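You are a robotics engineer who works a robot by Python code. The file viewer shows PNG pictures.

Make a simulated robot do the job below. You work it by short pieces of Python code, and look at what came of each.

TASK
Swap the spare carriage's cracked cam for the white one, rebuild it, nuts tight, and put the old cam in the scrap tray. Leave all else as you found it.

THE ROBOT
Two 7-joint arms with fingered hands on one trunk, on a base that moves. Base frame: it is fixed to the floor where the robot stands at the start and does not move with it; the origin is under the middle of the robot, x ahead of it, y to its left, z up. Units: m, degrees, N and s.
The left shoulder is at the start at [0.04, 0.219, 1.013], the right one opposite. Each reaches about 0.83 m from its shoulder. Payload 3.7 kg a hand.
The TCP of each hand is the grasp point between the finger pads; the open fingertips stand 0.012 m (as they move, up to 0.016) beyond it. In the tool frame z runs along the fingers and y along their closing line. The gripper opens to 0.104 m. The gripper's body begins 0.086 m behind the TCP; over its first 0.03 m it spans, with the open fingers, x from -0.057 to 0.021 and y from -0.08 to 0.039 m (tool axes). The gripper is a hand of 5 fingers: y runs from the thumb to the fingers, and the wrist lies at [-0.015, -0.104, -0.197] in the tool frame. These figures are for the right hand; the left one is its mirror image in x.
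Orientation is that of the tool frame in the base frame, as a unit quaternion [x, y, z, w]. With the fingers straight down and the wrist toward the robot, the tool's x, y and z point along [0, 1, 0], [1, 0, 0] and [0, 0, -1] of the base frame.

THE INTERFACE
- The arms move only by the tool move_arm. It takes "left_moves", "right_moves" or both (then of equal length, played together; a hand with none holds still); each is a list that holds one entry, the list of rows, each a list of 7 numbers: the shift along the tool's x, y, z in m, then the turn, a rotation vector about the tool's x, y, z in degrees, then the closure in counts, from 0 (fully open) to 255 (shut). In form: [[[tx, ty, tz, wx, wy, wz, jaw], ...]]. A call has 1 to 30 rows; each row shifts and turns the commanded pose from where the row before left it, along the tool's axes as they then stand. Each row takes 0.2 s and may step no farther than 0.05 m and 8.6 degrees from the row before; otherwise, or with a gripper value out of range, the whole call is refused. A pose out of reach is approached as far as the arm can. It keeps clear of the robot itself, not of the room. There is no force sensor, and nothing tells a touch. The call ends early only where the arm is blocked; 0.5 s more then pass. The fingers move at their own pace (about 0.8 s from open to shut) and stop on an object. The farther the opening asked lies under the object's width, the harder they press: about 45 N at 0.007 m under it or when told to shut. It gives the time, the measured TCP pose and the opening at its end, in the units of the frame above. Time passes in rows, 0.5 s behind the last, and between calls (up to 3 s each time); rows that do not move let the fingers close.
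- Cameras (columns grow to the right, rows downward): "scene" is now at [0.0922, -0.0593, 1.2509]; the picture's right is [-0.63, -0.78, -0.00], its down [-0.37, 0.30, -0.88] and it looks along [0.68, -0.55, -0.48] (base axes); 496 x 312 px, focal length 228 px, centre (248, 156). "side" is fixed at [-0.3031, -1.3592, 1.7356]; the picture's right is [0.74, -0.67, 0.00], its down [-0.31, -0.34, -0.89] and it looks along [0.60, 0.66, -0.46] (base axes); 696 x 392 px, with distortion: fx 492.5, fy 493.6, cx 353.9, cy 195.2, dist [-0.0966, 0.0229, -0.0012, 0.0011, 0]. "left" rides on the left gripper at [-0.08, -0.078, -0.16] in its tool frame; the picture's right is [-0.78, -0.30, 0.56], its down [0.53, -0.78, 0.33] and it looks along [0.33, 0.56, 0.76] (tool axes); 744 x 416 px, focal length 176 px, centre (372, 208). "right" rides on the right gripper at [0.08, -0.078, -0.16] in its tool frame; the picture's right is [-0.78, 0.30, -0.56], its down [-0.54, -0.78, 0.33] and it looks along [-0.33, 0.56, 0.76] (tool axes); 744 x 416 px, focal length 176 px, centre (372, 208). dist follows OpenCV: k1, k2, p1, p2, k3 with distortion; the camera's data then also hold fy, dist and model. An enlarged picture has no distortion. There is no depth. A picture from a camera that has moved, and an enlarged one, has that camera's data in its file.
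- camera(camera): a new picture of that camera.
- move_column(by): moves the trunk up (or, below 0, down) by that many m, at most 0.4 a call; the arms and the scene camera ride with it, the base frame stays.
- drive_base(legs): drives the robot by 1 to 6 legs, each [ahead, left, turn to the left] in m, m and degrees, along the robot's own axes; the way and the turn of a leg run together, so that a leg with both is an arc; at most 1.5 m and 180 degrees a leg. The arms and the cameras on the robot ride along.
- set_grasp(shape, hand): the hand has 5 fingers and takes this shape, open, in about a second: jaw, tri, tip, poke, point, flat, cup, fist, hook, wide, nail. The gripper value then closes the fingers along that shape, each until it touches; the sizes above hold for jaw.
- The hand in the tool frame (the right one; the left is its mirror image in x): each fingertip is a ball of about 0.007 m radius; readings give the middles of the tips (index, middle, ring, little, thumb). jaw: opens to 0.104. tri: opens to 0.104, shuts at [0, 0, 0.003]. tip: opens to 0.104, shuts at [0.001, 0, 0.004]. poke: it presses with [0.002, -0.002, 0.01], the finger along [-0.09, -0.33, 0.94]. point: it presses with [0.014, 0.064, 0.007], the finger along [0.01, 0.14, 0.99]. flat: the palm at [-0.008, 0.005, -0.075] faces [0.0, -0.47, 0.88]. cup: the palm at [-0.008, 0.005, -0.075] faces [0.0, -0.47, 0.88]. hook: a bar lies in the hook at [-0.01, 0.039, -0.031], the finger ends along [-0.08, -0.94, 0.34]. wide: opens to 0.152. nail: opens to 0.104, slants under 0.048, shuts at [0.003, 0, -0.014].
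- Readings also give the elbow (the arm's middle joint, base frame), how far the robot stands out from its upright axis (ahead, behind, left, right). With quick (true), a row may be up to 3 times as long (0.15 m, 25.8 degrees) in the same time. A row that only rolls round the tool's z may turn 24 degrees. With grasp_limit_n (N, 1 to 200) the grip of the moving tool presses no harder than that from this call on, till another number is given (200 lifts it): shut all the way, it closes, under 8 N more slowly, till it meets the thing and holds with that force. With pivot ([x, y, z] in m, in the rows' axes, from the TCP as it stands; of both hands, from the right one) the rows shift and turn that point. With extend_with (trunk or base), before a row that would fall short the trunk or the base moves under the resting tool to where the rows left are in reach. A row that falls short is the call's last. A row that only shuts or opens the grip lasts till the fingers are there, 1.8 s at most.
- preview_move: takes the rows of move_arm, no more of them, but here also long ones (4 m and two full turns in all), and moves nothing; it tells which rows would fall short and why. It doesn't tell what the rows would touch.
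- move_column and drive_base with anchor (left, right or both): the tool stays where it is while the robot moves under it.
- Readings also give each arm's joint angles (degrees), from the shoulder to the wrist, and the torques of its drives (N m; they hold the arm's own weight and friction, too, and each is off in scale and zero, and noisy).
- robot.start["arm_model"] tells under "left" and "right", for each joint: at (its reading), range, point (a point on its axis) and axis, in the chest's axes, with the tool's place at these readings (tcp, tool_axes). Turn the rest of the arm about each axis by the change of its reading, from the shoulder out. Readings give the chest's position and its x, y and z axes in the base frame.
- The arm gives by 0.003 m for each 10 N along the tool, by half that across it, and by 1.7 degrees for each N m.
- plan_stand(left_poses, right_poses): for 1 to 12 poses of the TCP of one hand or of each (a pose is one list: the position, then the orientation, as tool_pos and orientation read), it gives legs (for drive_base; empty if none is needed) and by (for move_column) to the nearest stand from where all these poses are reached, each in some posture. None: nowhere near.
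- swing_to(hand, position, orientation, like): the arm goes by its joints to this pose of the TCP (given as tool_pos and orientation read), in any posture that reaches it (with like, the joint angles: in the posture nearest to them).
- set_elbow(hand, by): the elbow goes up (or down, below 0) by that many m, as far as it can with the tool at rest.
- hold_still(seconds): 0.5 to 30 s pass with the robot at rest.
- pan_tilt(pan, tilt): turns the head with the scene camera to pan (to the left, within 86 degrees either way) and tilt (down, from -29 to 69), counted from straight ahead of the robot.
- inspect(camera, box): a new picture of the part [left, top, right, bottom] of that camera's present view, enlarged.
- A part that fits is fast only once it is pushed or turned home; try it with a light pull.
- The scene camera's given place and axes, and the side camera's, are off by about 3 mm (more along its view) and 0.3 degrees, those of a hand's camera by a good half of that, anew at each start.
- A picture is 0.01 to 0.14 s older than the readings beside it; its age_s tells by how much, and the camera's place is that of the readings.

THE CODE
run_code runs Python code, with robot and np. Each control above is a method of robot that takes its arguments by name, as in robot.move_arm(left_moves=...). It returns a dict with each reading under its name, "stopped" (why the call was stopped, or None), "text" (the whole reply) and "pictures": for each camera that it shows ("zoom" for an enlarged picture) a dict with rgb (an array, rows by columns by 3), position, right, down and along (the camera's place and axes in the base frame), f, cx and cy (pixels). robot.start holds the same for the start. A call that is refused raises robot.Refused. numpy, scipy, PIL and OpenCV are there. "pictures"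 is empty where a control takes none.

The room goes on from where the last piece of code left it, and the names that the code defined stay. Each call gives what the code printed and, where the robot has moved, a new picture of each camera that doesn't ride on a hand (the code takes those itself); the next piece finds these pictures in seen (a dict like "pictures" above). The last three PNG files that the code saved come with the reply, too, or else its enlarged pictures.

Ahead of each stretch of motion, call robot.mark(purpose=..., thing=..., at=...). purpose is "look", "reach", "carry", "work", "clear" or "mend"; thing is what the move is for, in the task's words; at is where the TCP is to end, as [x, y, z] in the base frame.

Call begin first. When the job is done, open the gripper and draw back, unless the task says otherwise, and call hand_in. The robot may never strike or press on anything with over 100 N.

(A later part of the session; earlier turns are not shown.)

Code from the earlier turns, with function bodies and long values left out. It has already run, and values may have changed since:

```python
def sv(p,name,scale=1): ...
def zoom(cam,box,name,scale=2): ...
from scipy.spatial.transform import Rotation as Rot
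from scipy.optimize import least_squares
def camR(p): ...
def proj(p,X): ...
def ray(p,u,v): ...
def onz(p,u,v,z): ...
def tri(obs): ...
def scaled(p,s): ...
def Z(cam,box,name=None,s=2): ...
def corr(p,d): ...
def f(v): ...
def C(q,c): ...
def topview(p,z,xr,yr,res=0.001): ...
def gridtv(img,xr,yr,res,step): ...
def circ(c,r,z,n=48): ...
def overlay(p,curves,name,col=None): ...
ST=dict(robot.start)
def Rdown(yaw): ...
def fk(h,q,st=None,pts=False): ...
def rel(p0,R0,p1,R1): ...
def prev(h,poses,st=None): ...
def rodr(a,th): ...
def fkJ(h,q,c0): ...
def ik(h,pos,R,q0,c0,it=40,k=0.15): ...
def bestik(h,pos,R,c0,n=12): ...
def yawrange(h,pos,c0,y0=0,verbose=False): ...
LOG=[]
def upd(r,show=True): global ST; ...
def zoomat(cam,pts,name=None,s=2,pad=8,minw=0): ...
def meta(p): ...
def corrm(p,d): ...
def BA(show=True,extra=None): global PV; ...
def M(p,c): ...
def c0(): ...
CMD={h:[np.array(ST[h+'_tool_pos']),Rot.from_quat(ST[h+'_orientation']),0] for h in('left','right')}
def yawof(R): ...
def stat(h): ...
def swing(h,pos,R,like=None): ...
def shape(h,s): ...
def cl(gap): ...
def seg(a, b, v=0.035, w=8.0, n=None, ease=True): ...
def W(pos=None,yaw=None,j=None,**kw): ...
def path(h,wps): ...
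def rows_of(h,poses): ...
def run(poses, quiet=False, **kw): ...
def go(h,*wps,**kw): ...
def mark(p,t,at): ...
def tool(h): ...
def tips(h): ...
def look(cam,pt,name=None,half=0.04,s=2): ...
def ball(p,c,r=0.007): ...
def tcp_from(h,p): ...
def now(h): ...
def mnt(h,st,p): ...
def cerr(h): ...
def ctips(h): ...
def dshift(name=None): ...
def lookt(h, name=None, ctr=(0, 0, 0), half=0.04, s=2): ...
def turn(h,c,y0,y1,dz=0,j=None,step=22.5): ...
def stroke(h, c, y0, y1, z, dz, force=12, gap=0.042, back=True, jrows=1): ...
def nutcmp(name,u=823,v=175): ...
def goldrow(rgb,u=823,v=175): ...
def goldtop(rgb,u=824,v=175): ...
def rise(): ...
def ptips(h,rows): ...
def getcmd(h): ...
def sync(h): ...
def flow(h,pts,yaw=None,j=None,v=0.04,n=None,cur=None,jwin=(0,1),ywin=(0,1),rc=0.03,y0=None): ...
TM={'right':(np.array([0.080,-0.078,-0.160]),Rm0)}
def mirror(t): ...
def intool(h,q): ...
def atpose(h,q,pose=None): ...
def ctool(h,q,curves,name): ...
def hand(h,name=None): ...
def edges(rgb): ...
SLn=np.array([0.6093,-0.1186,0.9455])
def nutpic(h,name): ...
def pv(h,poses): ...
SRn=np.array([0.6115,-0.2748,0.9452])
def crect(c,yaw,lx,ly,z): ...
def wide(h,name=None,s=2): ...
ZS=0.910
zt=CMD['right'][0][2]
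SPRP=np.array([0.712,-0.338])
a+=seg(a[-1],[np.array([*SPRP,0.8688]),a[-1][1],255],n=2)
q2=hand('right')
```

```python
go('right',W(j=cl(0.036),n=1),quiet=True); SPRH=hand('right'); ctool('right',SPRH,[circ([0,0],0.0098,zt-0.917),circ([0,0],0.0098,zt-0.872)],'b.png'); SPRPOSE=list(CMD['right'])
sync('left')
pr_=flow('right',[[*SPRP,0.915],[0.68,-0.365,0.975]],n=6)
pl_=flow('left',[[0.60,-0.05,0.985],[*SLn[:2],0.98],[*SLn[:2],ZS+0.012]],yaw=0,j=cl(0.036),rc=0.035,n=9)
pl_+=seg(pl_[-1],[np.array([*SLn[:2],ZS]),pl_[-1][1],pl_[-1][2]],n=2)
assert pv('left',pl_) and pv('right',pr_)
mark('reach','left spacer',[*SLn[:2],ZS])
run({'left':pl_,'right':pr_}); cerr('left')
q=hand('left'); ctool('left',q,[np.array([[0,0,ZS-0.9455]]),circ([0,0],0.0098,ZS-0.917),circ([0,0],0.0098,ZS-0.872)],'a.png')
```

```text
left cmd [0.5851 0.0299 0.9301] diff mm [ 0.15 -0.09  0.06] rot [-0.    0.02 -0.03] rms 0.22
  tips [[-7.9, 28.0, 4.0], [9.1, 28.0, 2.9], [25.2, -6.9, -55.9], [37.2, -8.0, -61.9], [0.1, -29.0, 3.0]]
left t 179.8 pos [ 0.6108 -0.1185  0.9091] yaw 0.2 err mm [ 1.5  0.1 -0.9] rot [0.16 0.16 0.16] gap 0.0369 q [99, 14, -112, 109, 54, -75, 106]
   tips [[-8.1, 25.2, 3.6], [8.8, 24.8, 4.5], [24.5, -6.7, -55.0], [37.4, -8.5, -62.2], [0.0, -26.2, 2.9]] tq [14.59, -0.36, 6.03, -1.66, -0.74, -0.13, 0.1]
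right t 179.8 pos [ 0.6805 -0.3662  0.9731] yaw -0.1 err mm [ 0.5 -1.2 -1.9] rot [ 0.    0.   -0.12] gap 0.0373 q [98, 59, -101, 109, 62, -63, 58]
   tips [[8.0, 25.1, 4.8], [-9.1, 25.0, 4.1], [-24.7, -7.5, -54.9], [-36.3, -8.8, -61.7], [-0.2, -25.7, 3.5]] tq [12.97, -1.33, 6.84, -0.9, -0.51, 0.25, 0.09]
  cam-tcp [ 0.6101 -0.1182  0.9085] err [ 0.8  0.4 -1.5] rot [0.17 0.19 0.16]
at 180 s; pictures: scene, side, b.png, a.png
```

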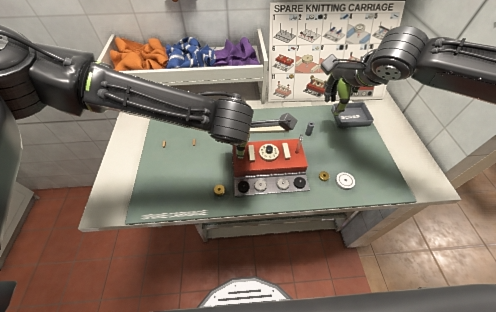

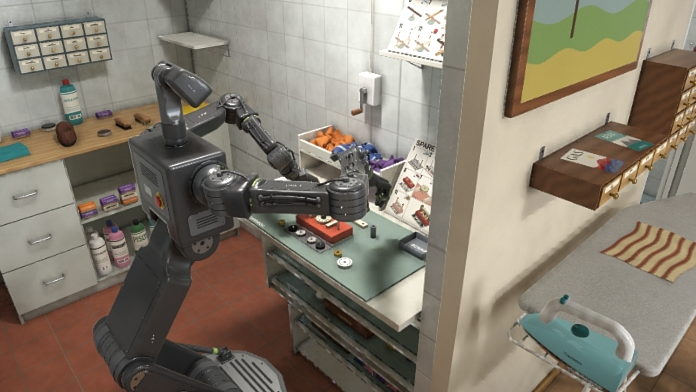

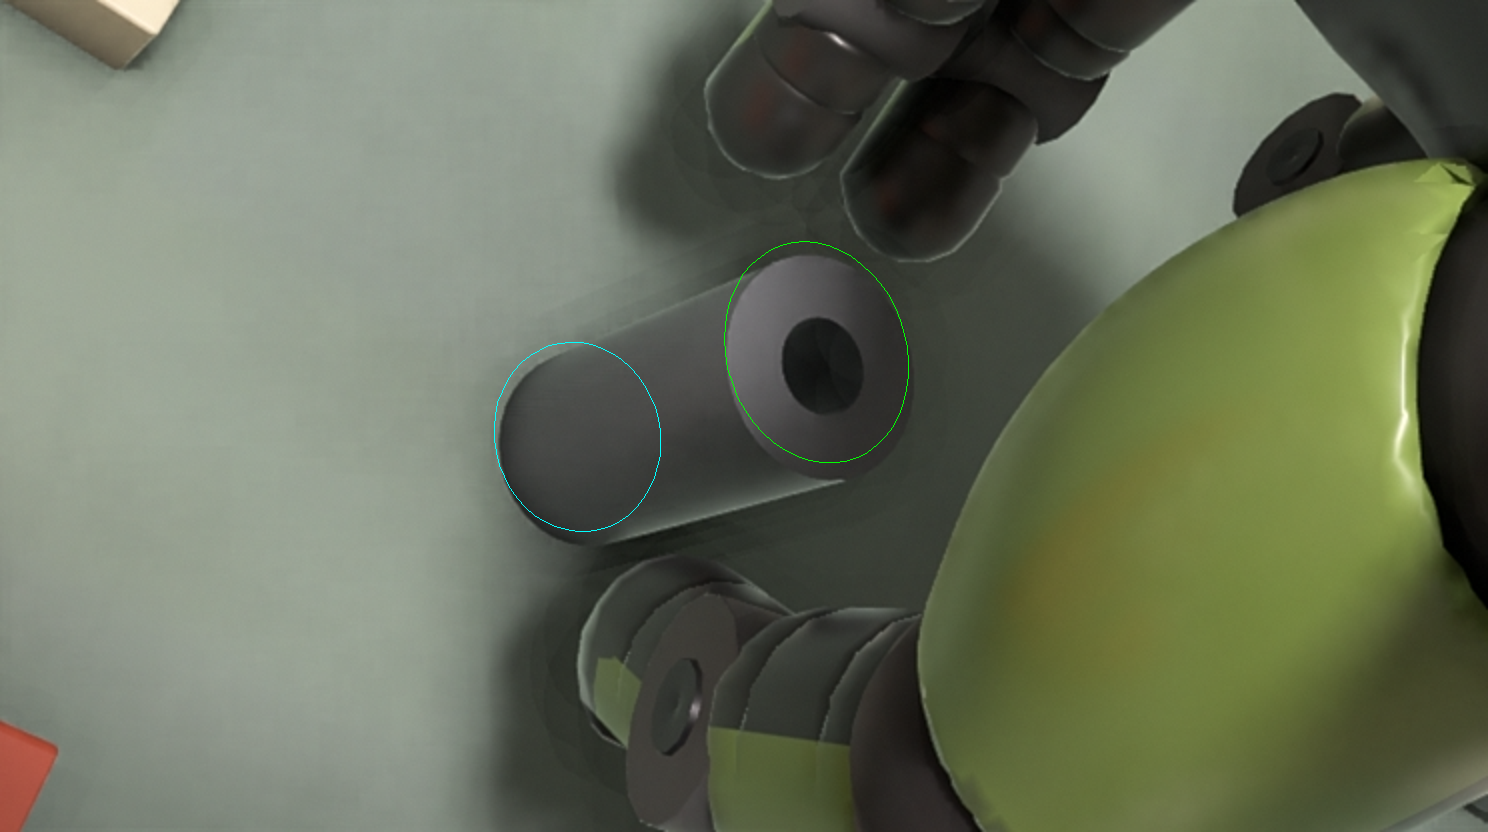

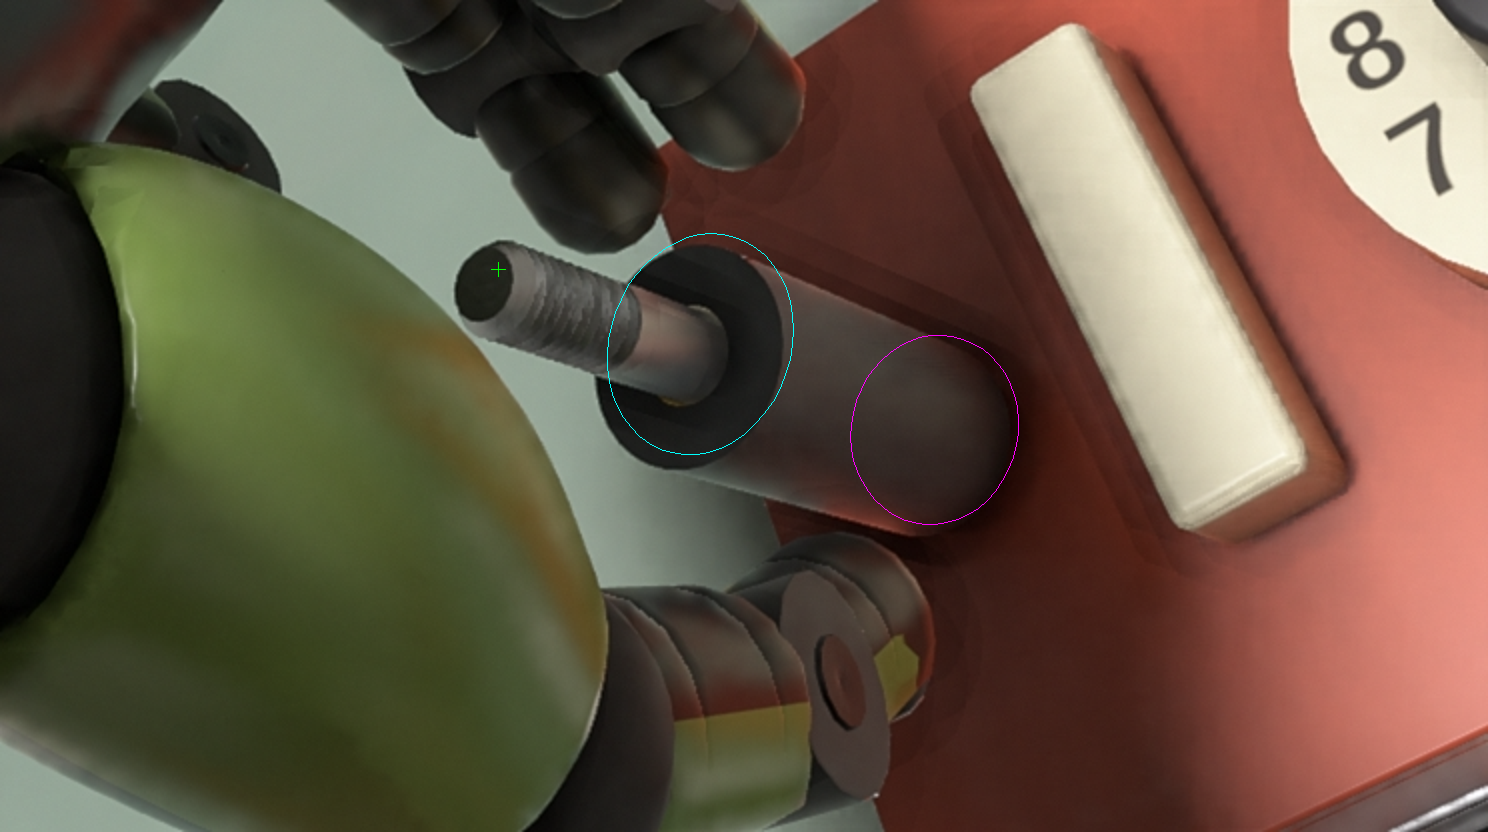

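```python
SPLP=np.array([0.625,-0.052])
go('left',W(j=255,n=1),grasp_limit_n=9,quiet=True); SPL0=hand('left')
a=path('left',[W([*SLn[:2],0.92],n=1),W([*SLn[:2],0.988],n=5)])
a+=flow('left',[[*SLn[:2],0.998],[*SPLP,0.99],[*SPLP,0.878]],cur=a[-1],rc=0.03)
a+=seg(a[-1],[np.array([*SPLP,0.8688]),a[-1][1],255],n=2)
assert pv('left',a)
mark('carry','left spacer',[*SPLP,0.8688])
run({'left':a}); q2=hand('left'); ctool('left',q2,[circ([0,0],0.0098,ZS-0.917),circ([0,0],0.0098,ZS-0.872)],'a.png')
```

```text
left t 184.6 pos [ 0.6252 -0.0526  0.8688] yaw 0.2 err mm [ 0.2 -0.6  0. ] rot [0.16 0.16 0.16] gap 0.0001 q [95, 25, -116, 111, 45, -69, 103]
   tips [[-9.2, 3.5, 3.7], [9.0, 2.6, 3.1], [25.5, -7.1, -58.9], [35.9, -8.4, -65.1], [0.6, -4.2, 1.9]] tq [14.32, -1.6, 6.44, -0.64, -0.9, 0.05, 0.01]
at 185 s; pictures: scene, side, a.png
```

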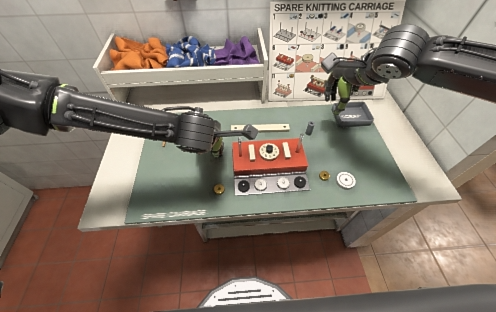

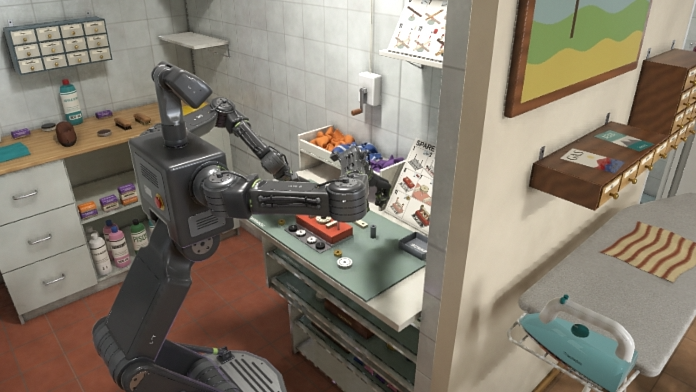

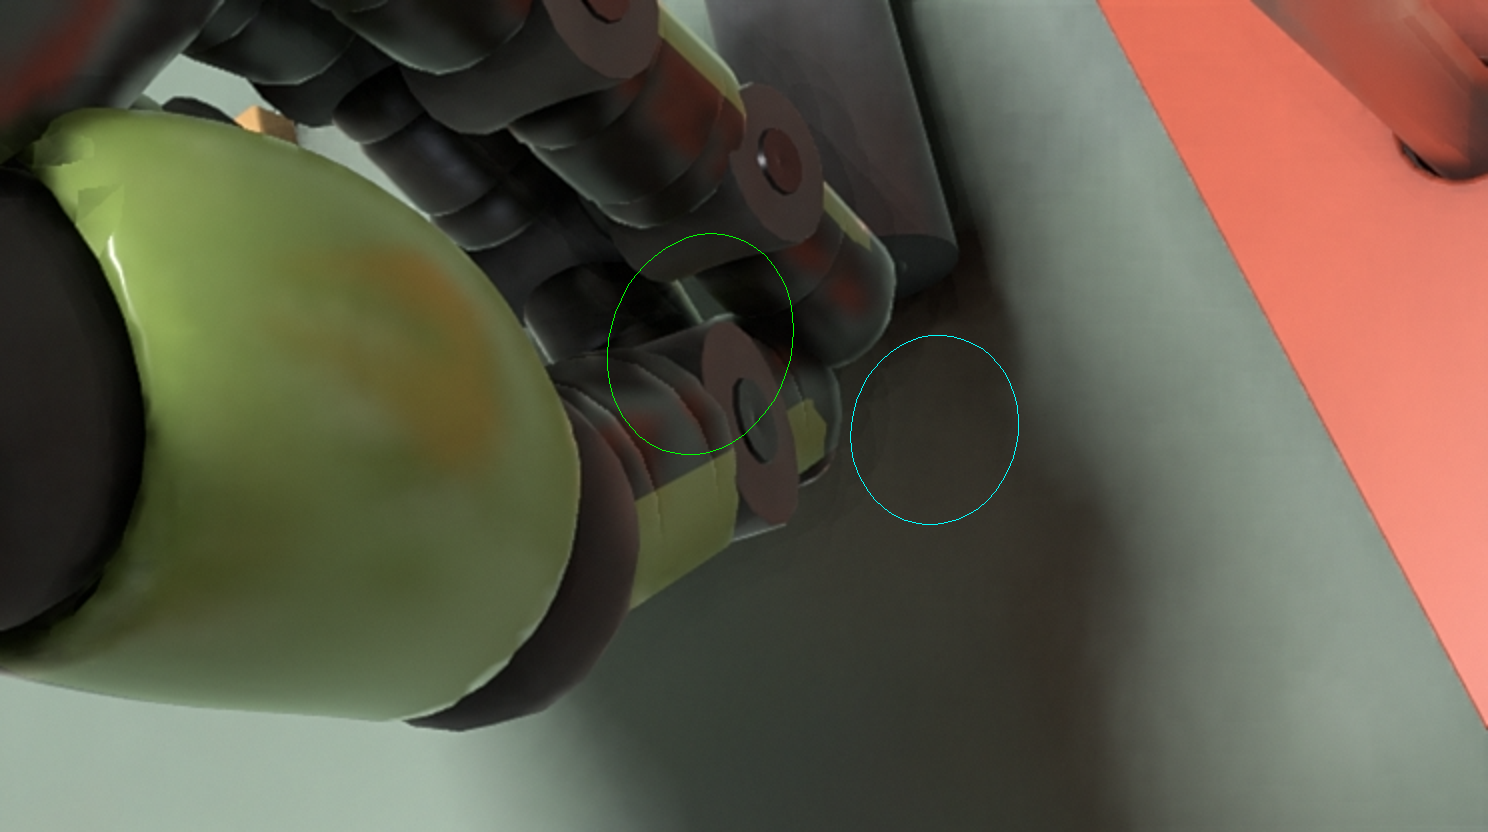

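```python
sv(SPL0,'a.png'); print(LOG[-2]['left_fingertips'],LOG[-2]['left_finger_gap'],LOG[-2]['t'],LOG[-3]['t'])
ql=look('left',[0.67,-0.052,0.84],'b.png',half=0.05); Sx=look('scene',[0.66,-0.06,0.85],'c.png',half=0.06)
```

```text
[[-0.0096, 0.011, 0.0036], [0.0091, 0.0122, 0.0039], [0.0245, -0.0067, -0.055], [0.0374, -0.0085, -0.0622], [-0.0003, -0.017, 0.0035]] 0.0122 181.3 179.8
at 185 s; pictures: a.png, b.png, c.png
```

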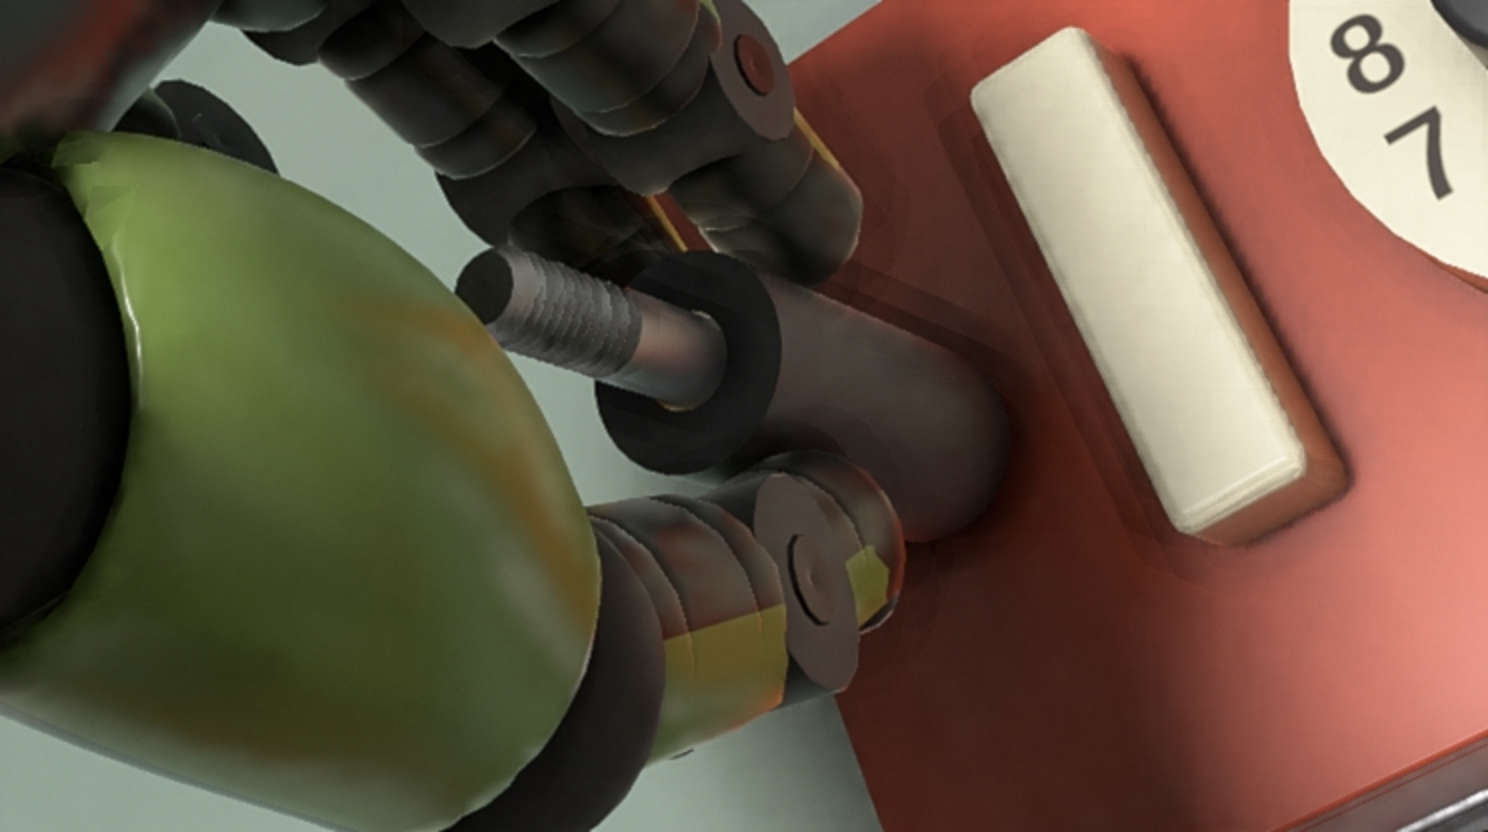

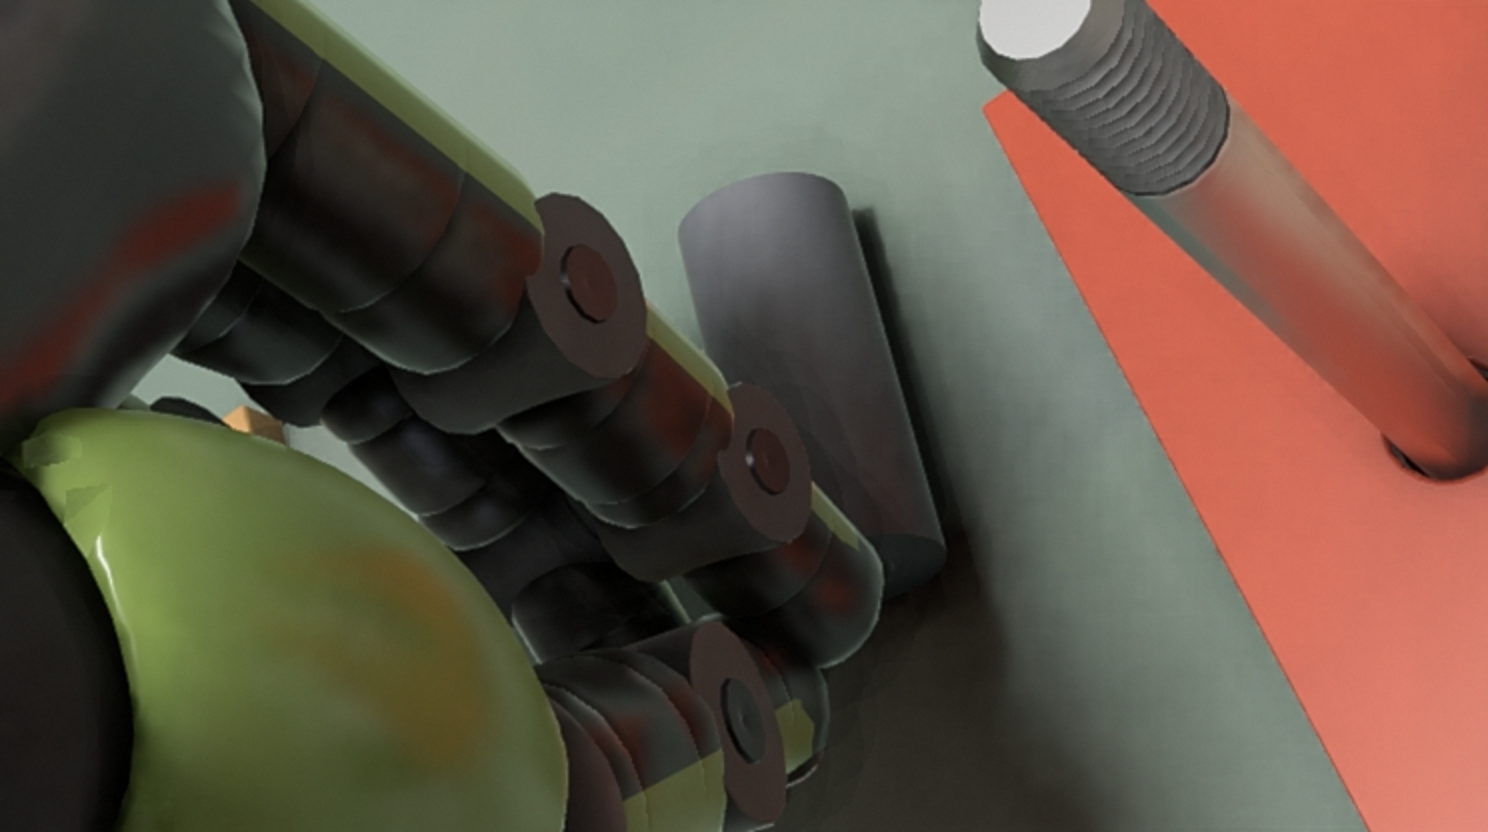

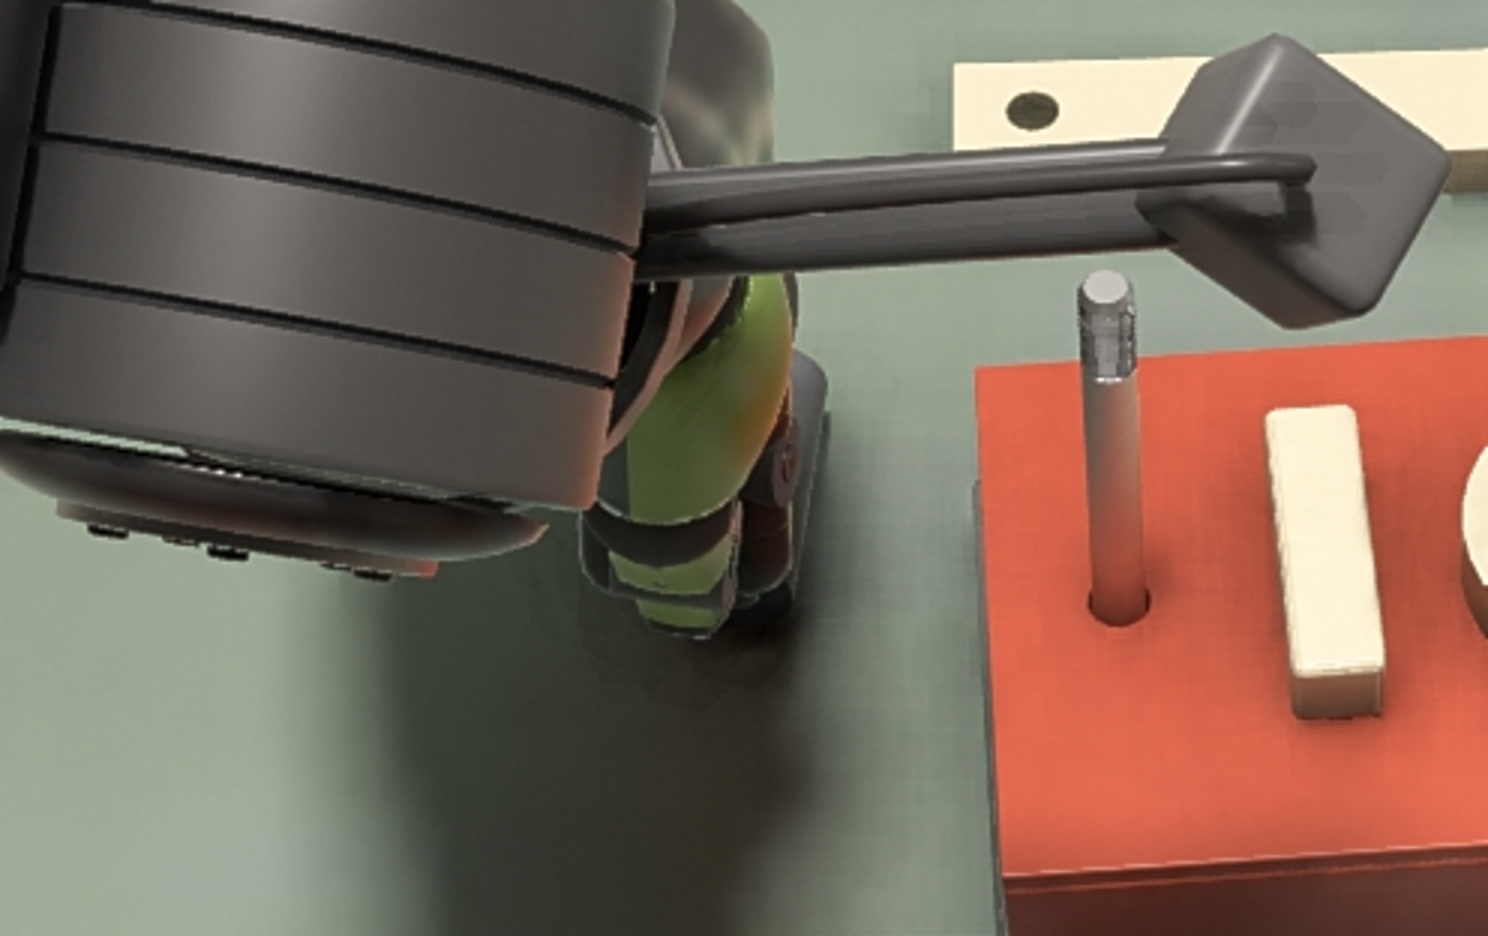

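```python
def cylcurves(c,ax,r,L,n=60):
    ax=np.array(ax)/np.linalg.norm(ax); a=np.cross(ax,[0,0,1.] if abs(ax[2])<0.9 else [1.,0,0]);a/=np.linalg.norm(a);b=np.cross(ax,a);t=np.linspace(0,2*np.pi,n+1)
    ring=r*(np.cos(t)[:,None]*a+np.sin(t)[:,None]*b); return [c-ax*L/2+ring,c+ax*L/2+ring]
def dcurve(uv,pts):
    out=[]
    for p_ in pts:
        A,B=uv[:-1],uv[1:];d=B-A;t=np.clip(((p_-A)*d).sum(1)/((d*d).sum(1)+1e-12),0,1); out.append(np.linalg.norm(A+t[:,None]*d-p_,axis=1).min())
    return np.array(out)
def raydist(cam,uv,c,ax):
    d=ray(cam,*uv);n=np.cross(d,ax);n/=np.linalg.norm(n); return abs((cam['position']-c)@n)
qa=atpose('left',ql)
def f(v):
    c=np.array([v[0],v[1],0.841]);ax=np.array([np.cos(v[2]),np.sin(v[2]),0]);near,far=cylcurves(c,ax,0.01,0.045)
    r=list(dcurve(proj(qa,far),np.array([(680,230),(730,185),(790,172),(840,188)])))+list(dcurve(proj(qa,near),np.array([(880,537),(925,537),(945,555),(900,590)])))
    r+=[(raydist(qa,uv,c,ax)-0.01)*1e4 for uv in[(850,205),(943,540),(681,240),(703,350)]]
    return np.array(r)
s=least_squares(f,[0.66,-0.055,-0.2],x_scale=[1e-3,1e-3,0.02]); print(s.x,np.degrees(s.x[2]),s.fun.round(1))
LY=s.x.copy(); c_=np.array([*LY[:2],0.841]); ax_=np.array([np.cos(LY[2]),np.sin(LY[2]),0])
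overlay(qa,cylcurves(c_,ax_,0.01,0.045),'a.png'); overlay(Sx,cylcurves(c_,ax_,0.01,0.045),'b.png')
```

```text
[ 0.66120507 -0.0584741  -0.14411389] -8.257117584858891 [ 2.4  4.2  3.5  3.1  0.3  1.8  1.3  7.1 -0.   0.7 -2.8  0.1]
at 185 s; pictures: a.png, b.png
```

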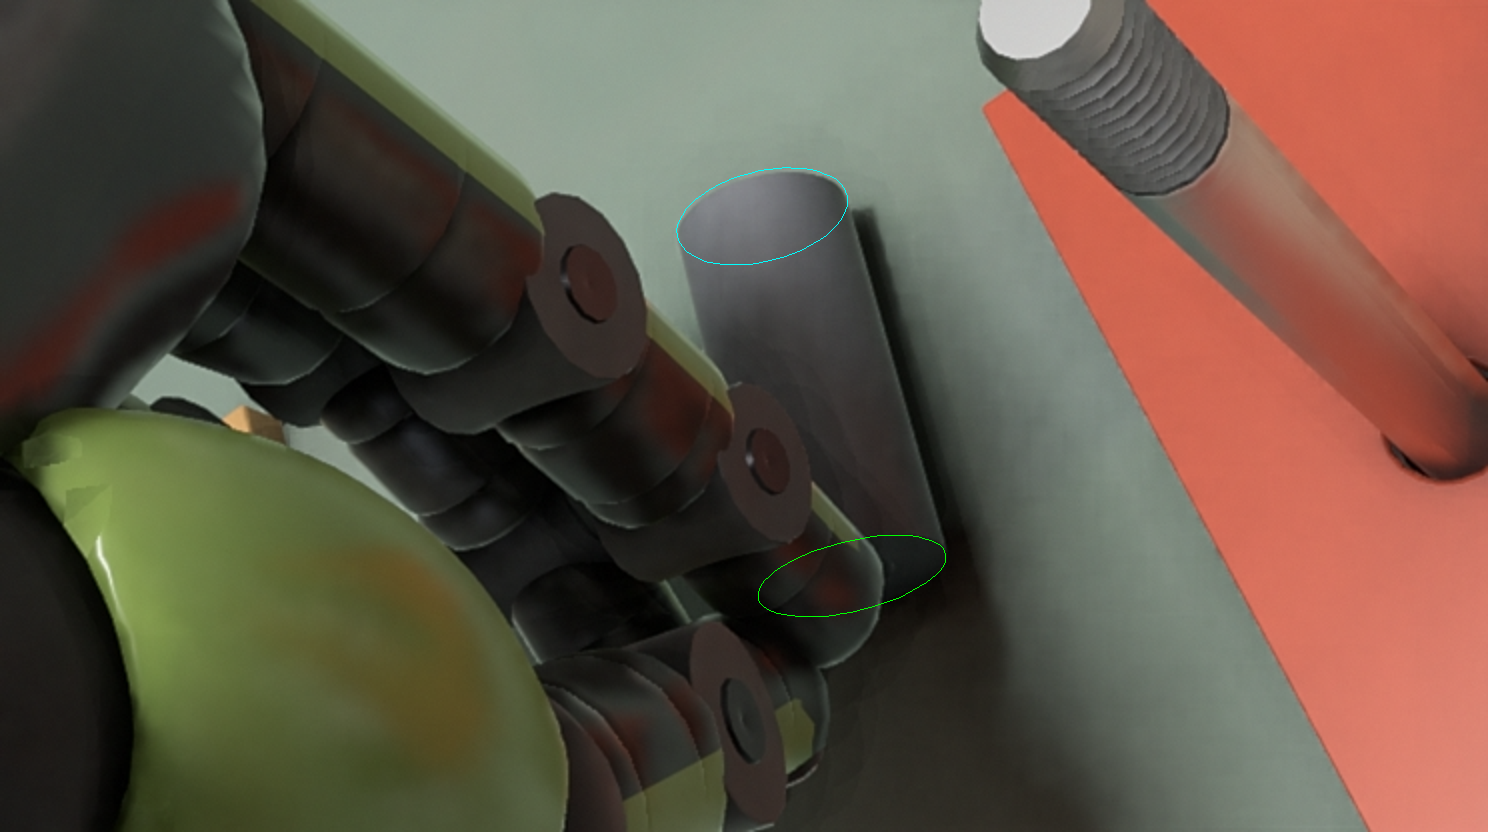

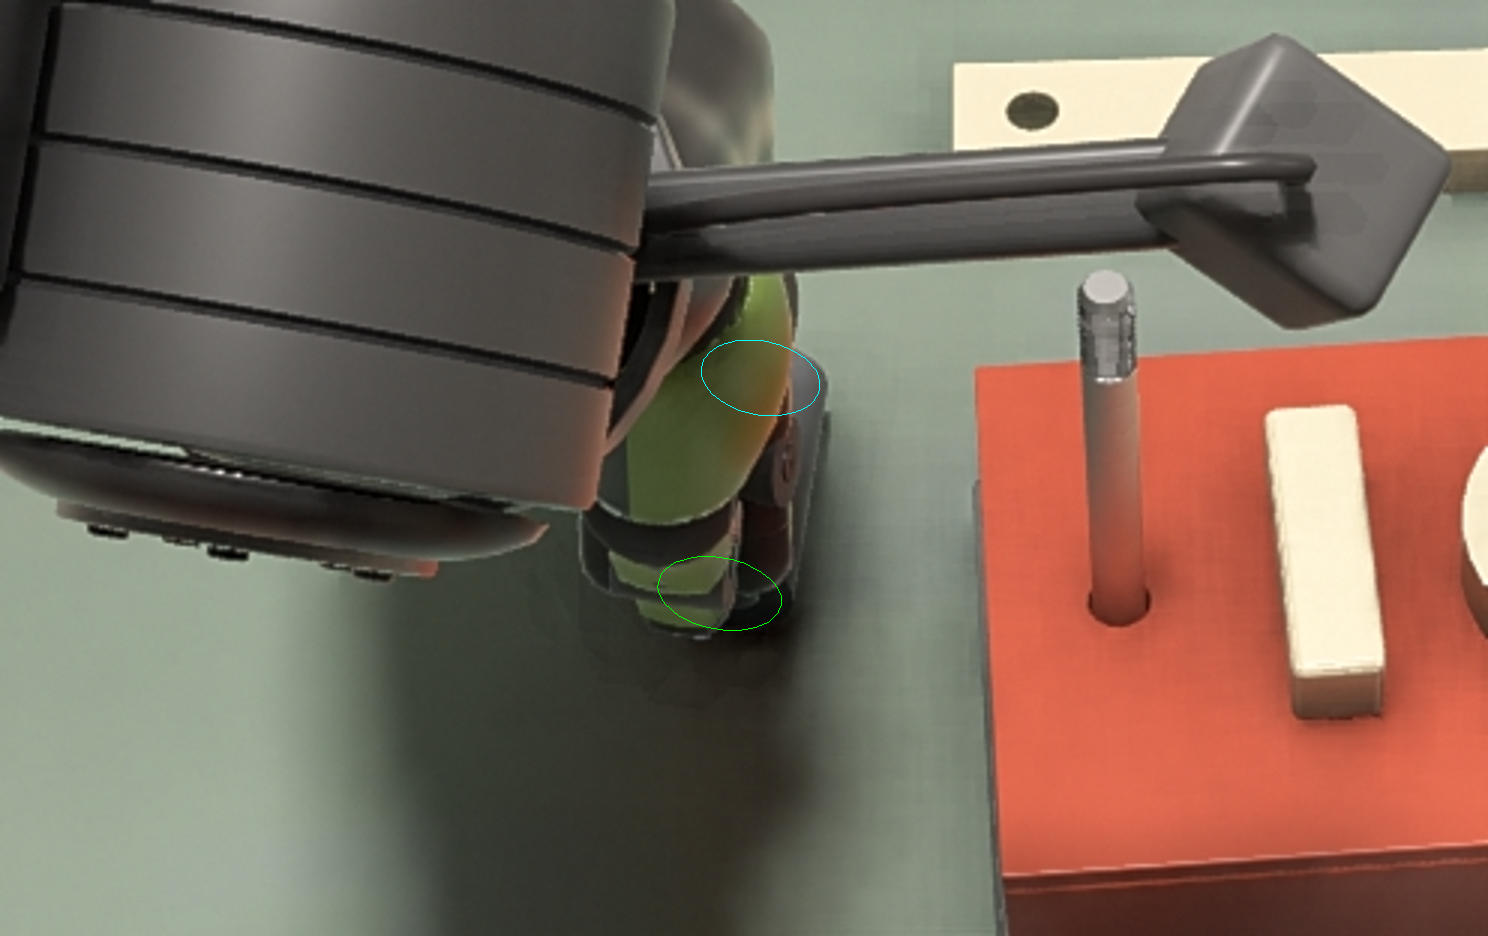

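```python
def Ry(a): return Rot.from_euler('y',a,degrees=True)
def Rz(a): return Rot.from_euler('z',a,degrees=True)
Rpick=Ry(-45)*Rdown(-90); Rplace=Rz(90)*Ry(45)*Rdown(-90)
LY2=np.array([0.615,0.01])
r=prev('left',[([0.66,-0.059,0.885],Rdown(-8)),([0.661,-0.059,0.8445],Rdown(-8)),([*LY2,0.8445],Rdown(-20)),([*LY2,0.88],Rdown(-20)),([0.60,0.01,0.88],Rpick),([0.60,0.01,0.843],Rpick),([0.60,0.01,0.90],Rpick),([0.62,-0.03,0.91],Rplace),([0.625,-0.05,0.865],Rplace)]); print(r['text'][:300])
for R in(Rpick,Rplace): print(R.as_matrix().round(2),'cam',R.apply(TM['left'][0]).round(3),'wrist',R.apply([0.015,-0.104,-0.197]).round(3))
```

```text
every row is in reach
left fingertips at the last pose, as now bent (base frame): [[0.628, -0.059, 0.868], [0.628, -0.045, 0.856], [0.618, 0.01, 0.889], [0.617, 0.022, 0.885], [0.621, -0.051, 0.863]]
[[ 0.71  0.    0.71]
 [ 0.   -1.    0.  ]
 [ 0.71  0.   -0.71]] cam [-0.169  0.078  0.059] wrist [-0.129  0.104  0.15 ]
[[-0.    1.   -0.  ]
 [ 0.71  0.   -0.71]
 [-0.71 -0.   -0.71]] cam [-0.078  0.059  0.169] wrist [-0.104  0.15   0.129]
at 185 s; pictures: scene, side
```

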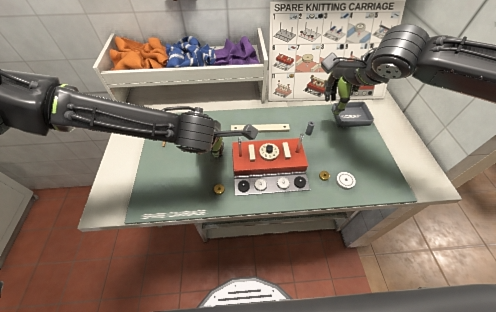

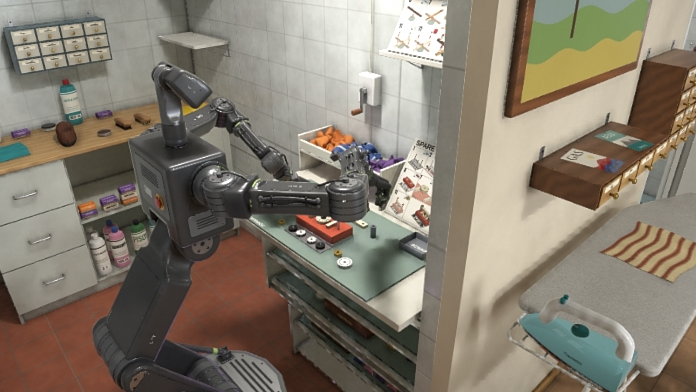

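```python
mark('mend','left spacer',[0.661,-0.059,0.8445])
go('left',W([0.645,-0.056,0.884],yaw=-4,n=1),W([0.661,-0.059,0.884],yaw=-8.3,n=1),quiet=True)
shape('left','tip')
go('left',W([0.661,-0.059,0.856],j=cl(0.066),n=3),W([0.661,-0.059,0.845],j=cl(0.062),n=2)); cerr('left')
q=hand('left'); ctool('left',q,cylcurves(np.array([0,0,0.004]),[0,1,0],0.01,0.045),'a.png')
```

```text
left t 188.7 pos [ 0.6609 -0.06    0.8448] yaw -8.4 err mm [-0.1 -1.  -0.2] rot [ 0.32 -0.02 -0.14] gap 0.0642 q [92, 24, -117, 102, 44, -58, 91]
   tips [[0.2, 37.9, 4.2], [9.5, -4.7, -47.2], [24.9, -7.2, -55.8], [35.5, -6.8, -62.2], [0.5, -38.0, 3.3]] tq [14.92, -1.16, 6.46, -0.8, -0.76, 0.0, 0.18]
  cam-tcp [ 0.6605 -0.0583  0.8444] err [-0.5  0.7 -0.6] rot [ 0.42 -0.07 -0.28]
at 189 s; pictures: scene, side, a.png
```

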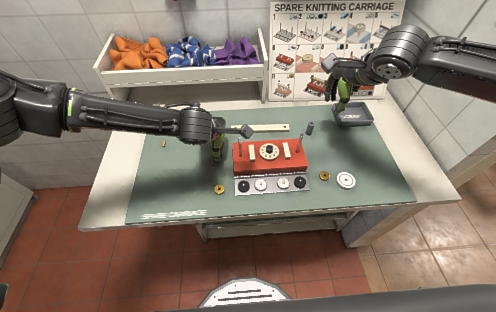

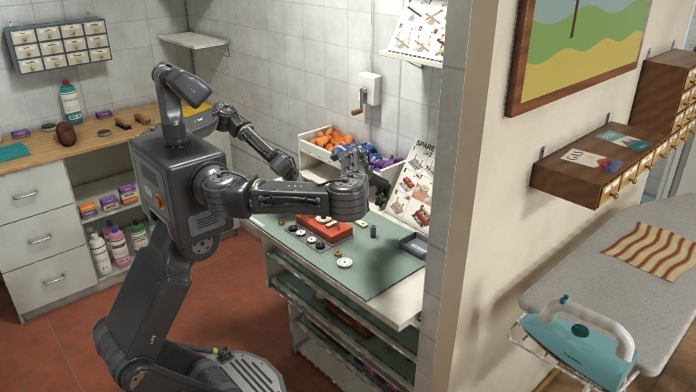

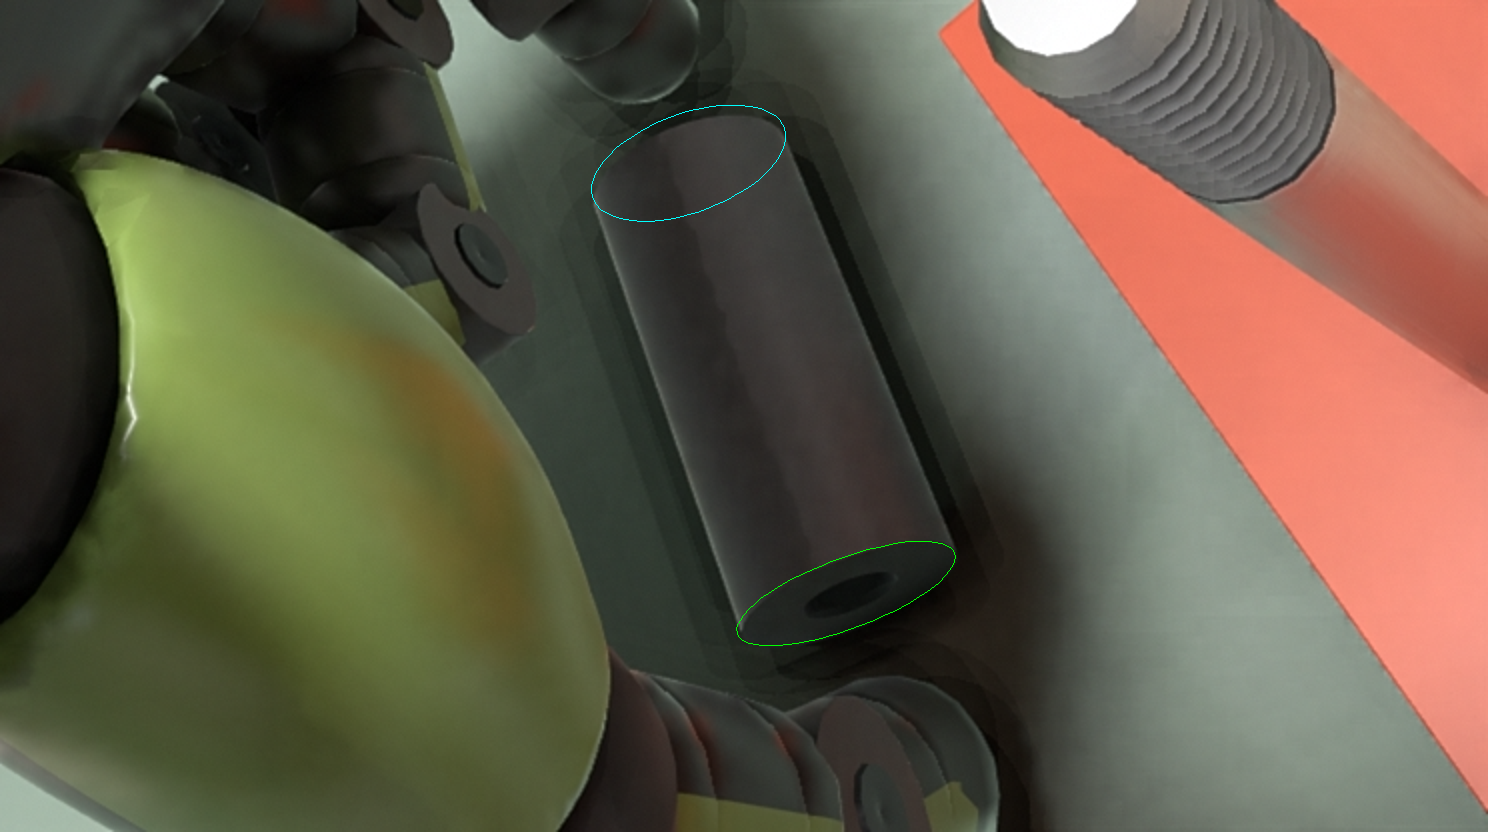

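```python
go('left',W(j=255,n=1),W(n=2),grasp_limit_n=10)
assert ST['left_finger_gap']>0.035
a=flow('left',[[0.661,-0.059,0.862],[*LY2,0.862],[*LY2,0.8448]],yaw=0,n=7,rc=0.012)
run({'left':a}); q=hand('left'); ctool('left',q,cylcurves(np.array([0,0,0.004]),[0,1,0],0.01,0.044),'b.png')
assert ST['left_finger_gap']>0.035
go('left',W(j=cl(0.062),n=1)); q=hand('left'); ctool('left',q,cylcurves(np.array([0,0,0.004]),[0,1,0],0.01,0.044),'a.png')
```

```text
left t 190.8 pos [ 0.661  -0.0602  0.8449] yaw -8.4 err mm [ 0.  -1.2 -0.1] rot [ 0.32 -0.02 -0.14] gap 0.0363 q [92, 24, -117, 102, 44, -58, 91]
   tips [[0.2, 23.5, 4.1], [8.7, -4.0, -54.5], [25.3, -6.9, -61.8], [36.2, -7.6, -67.9], [-0.2, -26.4, 3.4]] tq [15.19, -1.24, 6.31, -0.56, -0.73, 0.04, 0.08]
left t 192.6 pos [0.6168 0.0094 0.8453] yaw -0.1 err mm [ 1.8 -0.6  0.5] rot [ 0.    0.   -0.08] gap 0.036 q [92, 35, -120, 116, 37, -65, 101]
   tips [[0.0, 22.7, 3.3], [9.1, -3.7, -58.1], [24.8, -4.3, -66.4], [36.4, -4.9, -70.2], [-0.2, -26.4, 3.4]] tq [13.74, -0.09, 5.42, 0.1, -0.92, -0.21, 0.12]
left t 194.1 pos [0.6163 0.0096 0.8455] yaw -0.1 err mm [ 1.3 -0.4  0.7] rot [ 0.    0.   -0.08] gap 0.0639 q [92, 35, -120, 116, 37, -65, 101]
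   tips [[-0.2, 38.3, 3.9], [9.4, -5.0, -47.9], [25.2, -6.9, -57.0], [35.9, -8.3, -61.9], [0.3, -39.0, 2.9]] tq [14.21, -1.47, 5.42, -0.8, -0.83, -0.06, 0.09]
at 194 s; pictures: scene, side, b.png, a.png
```

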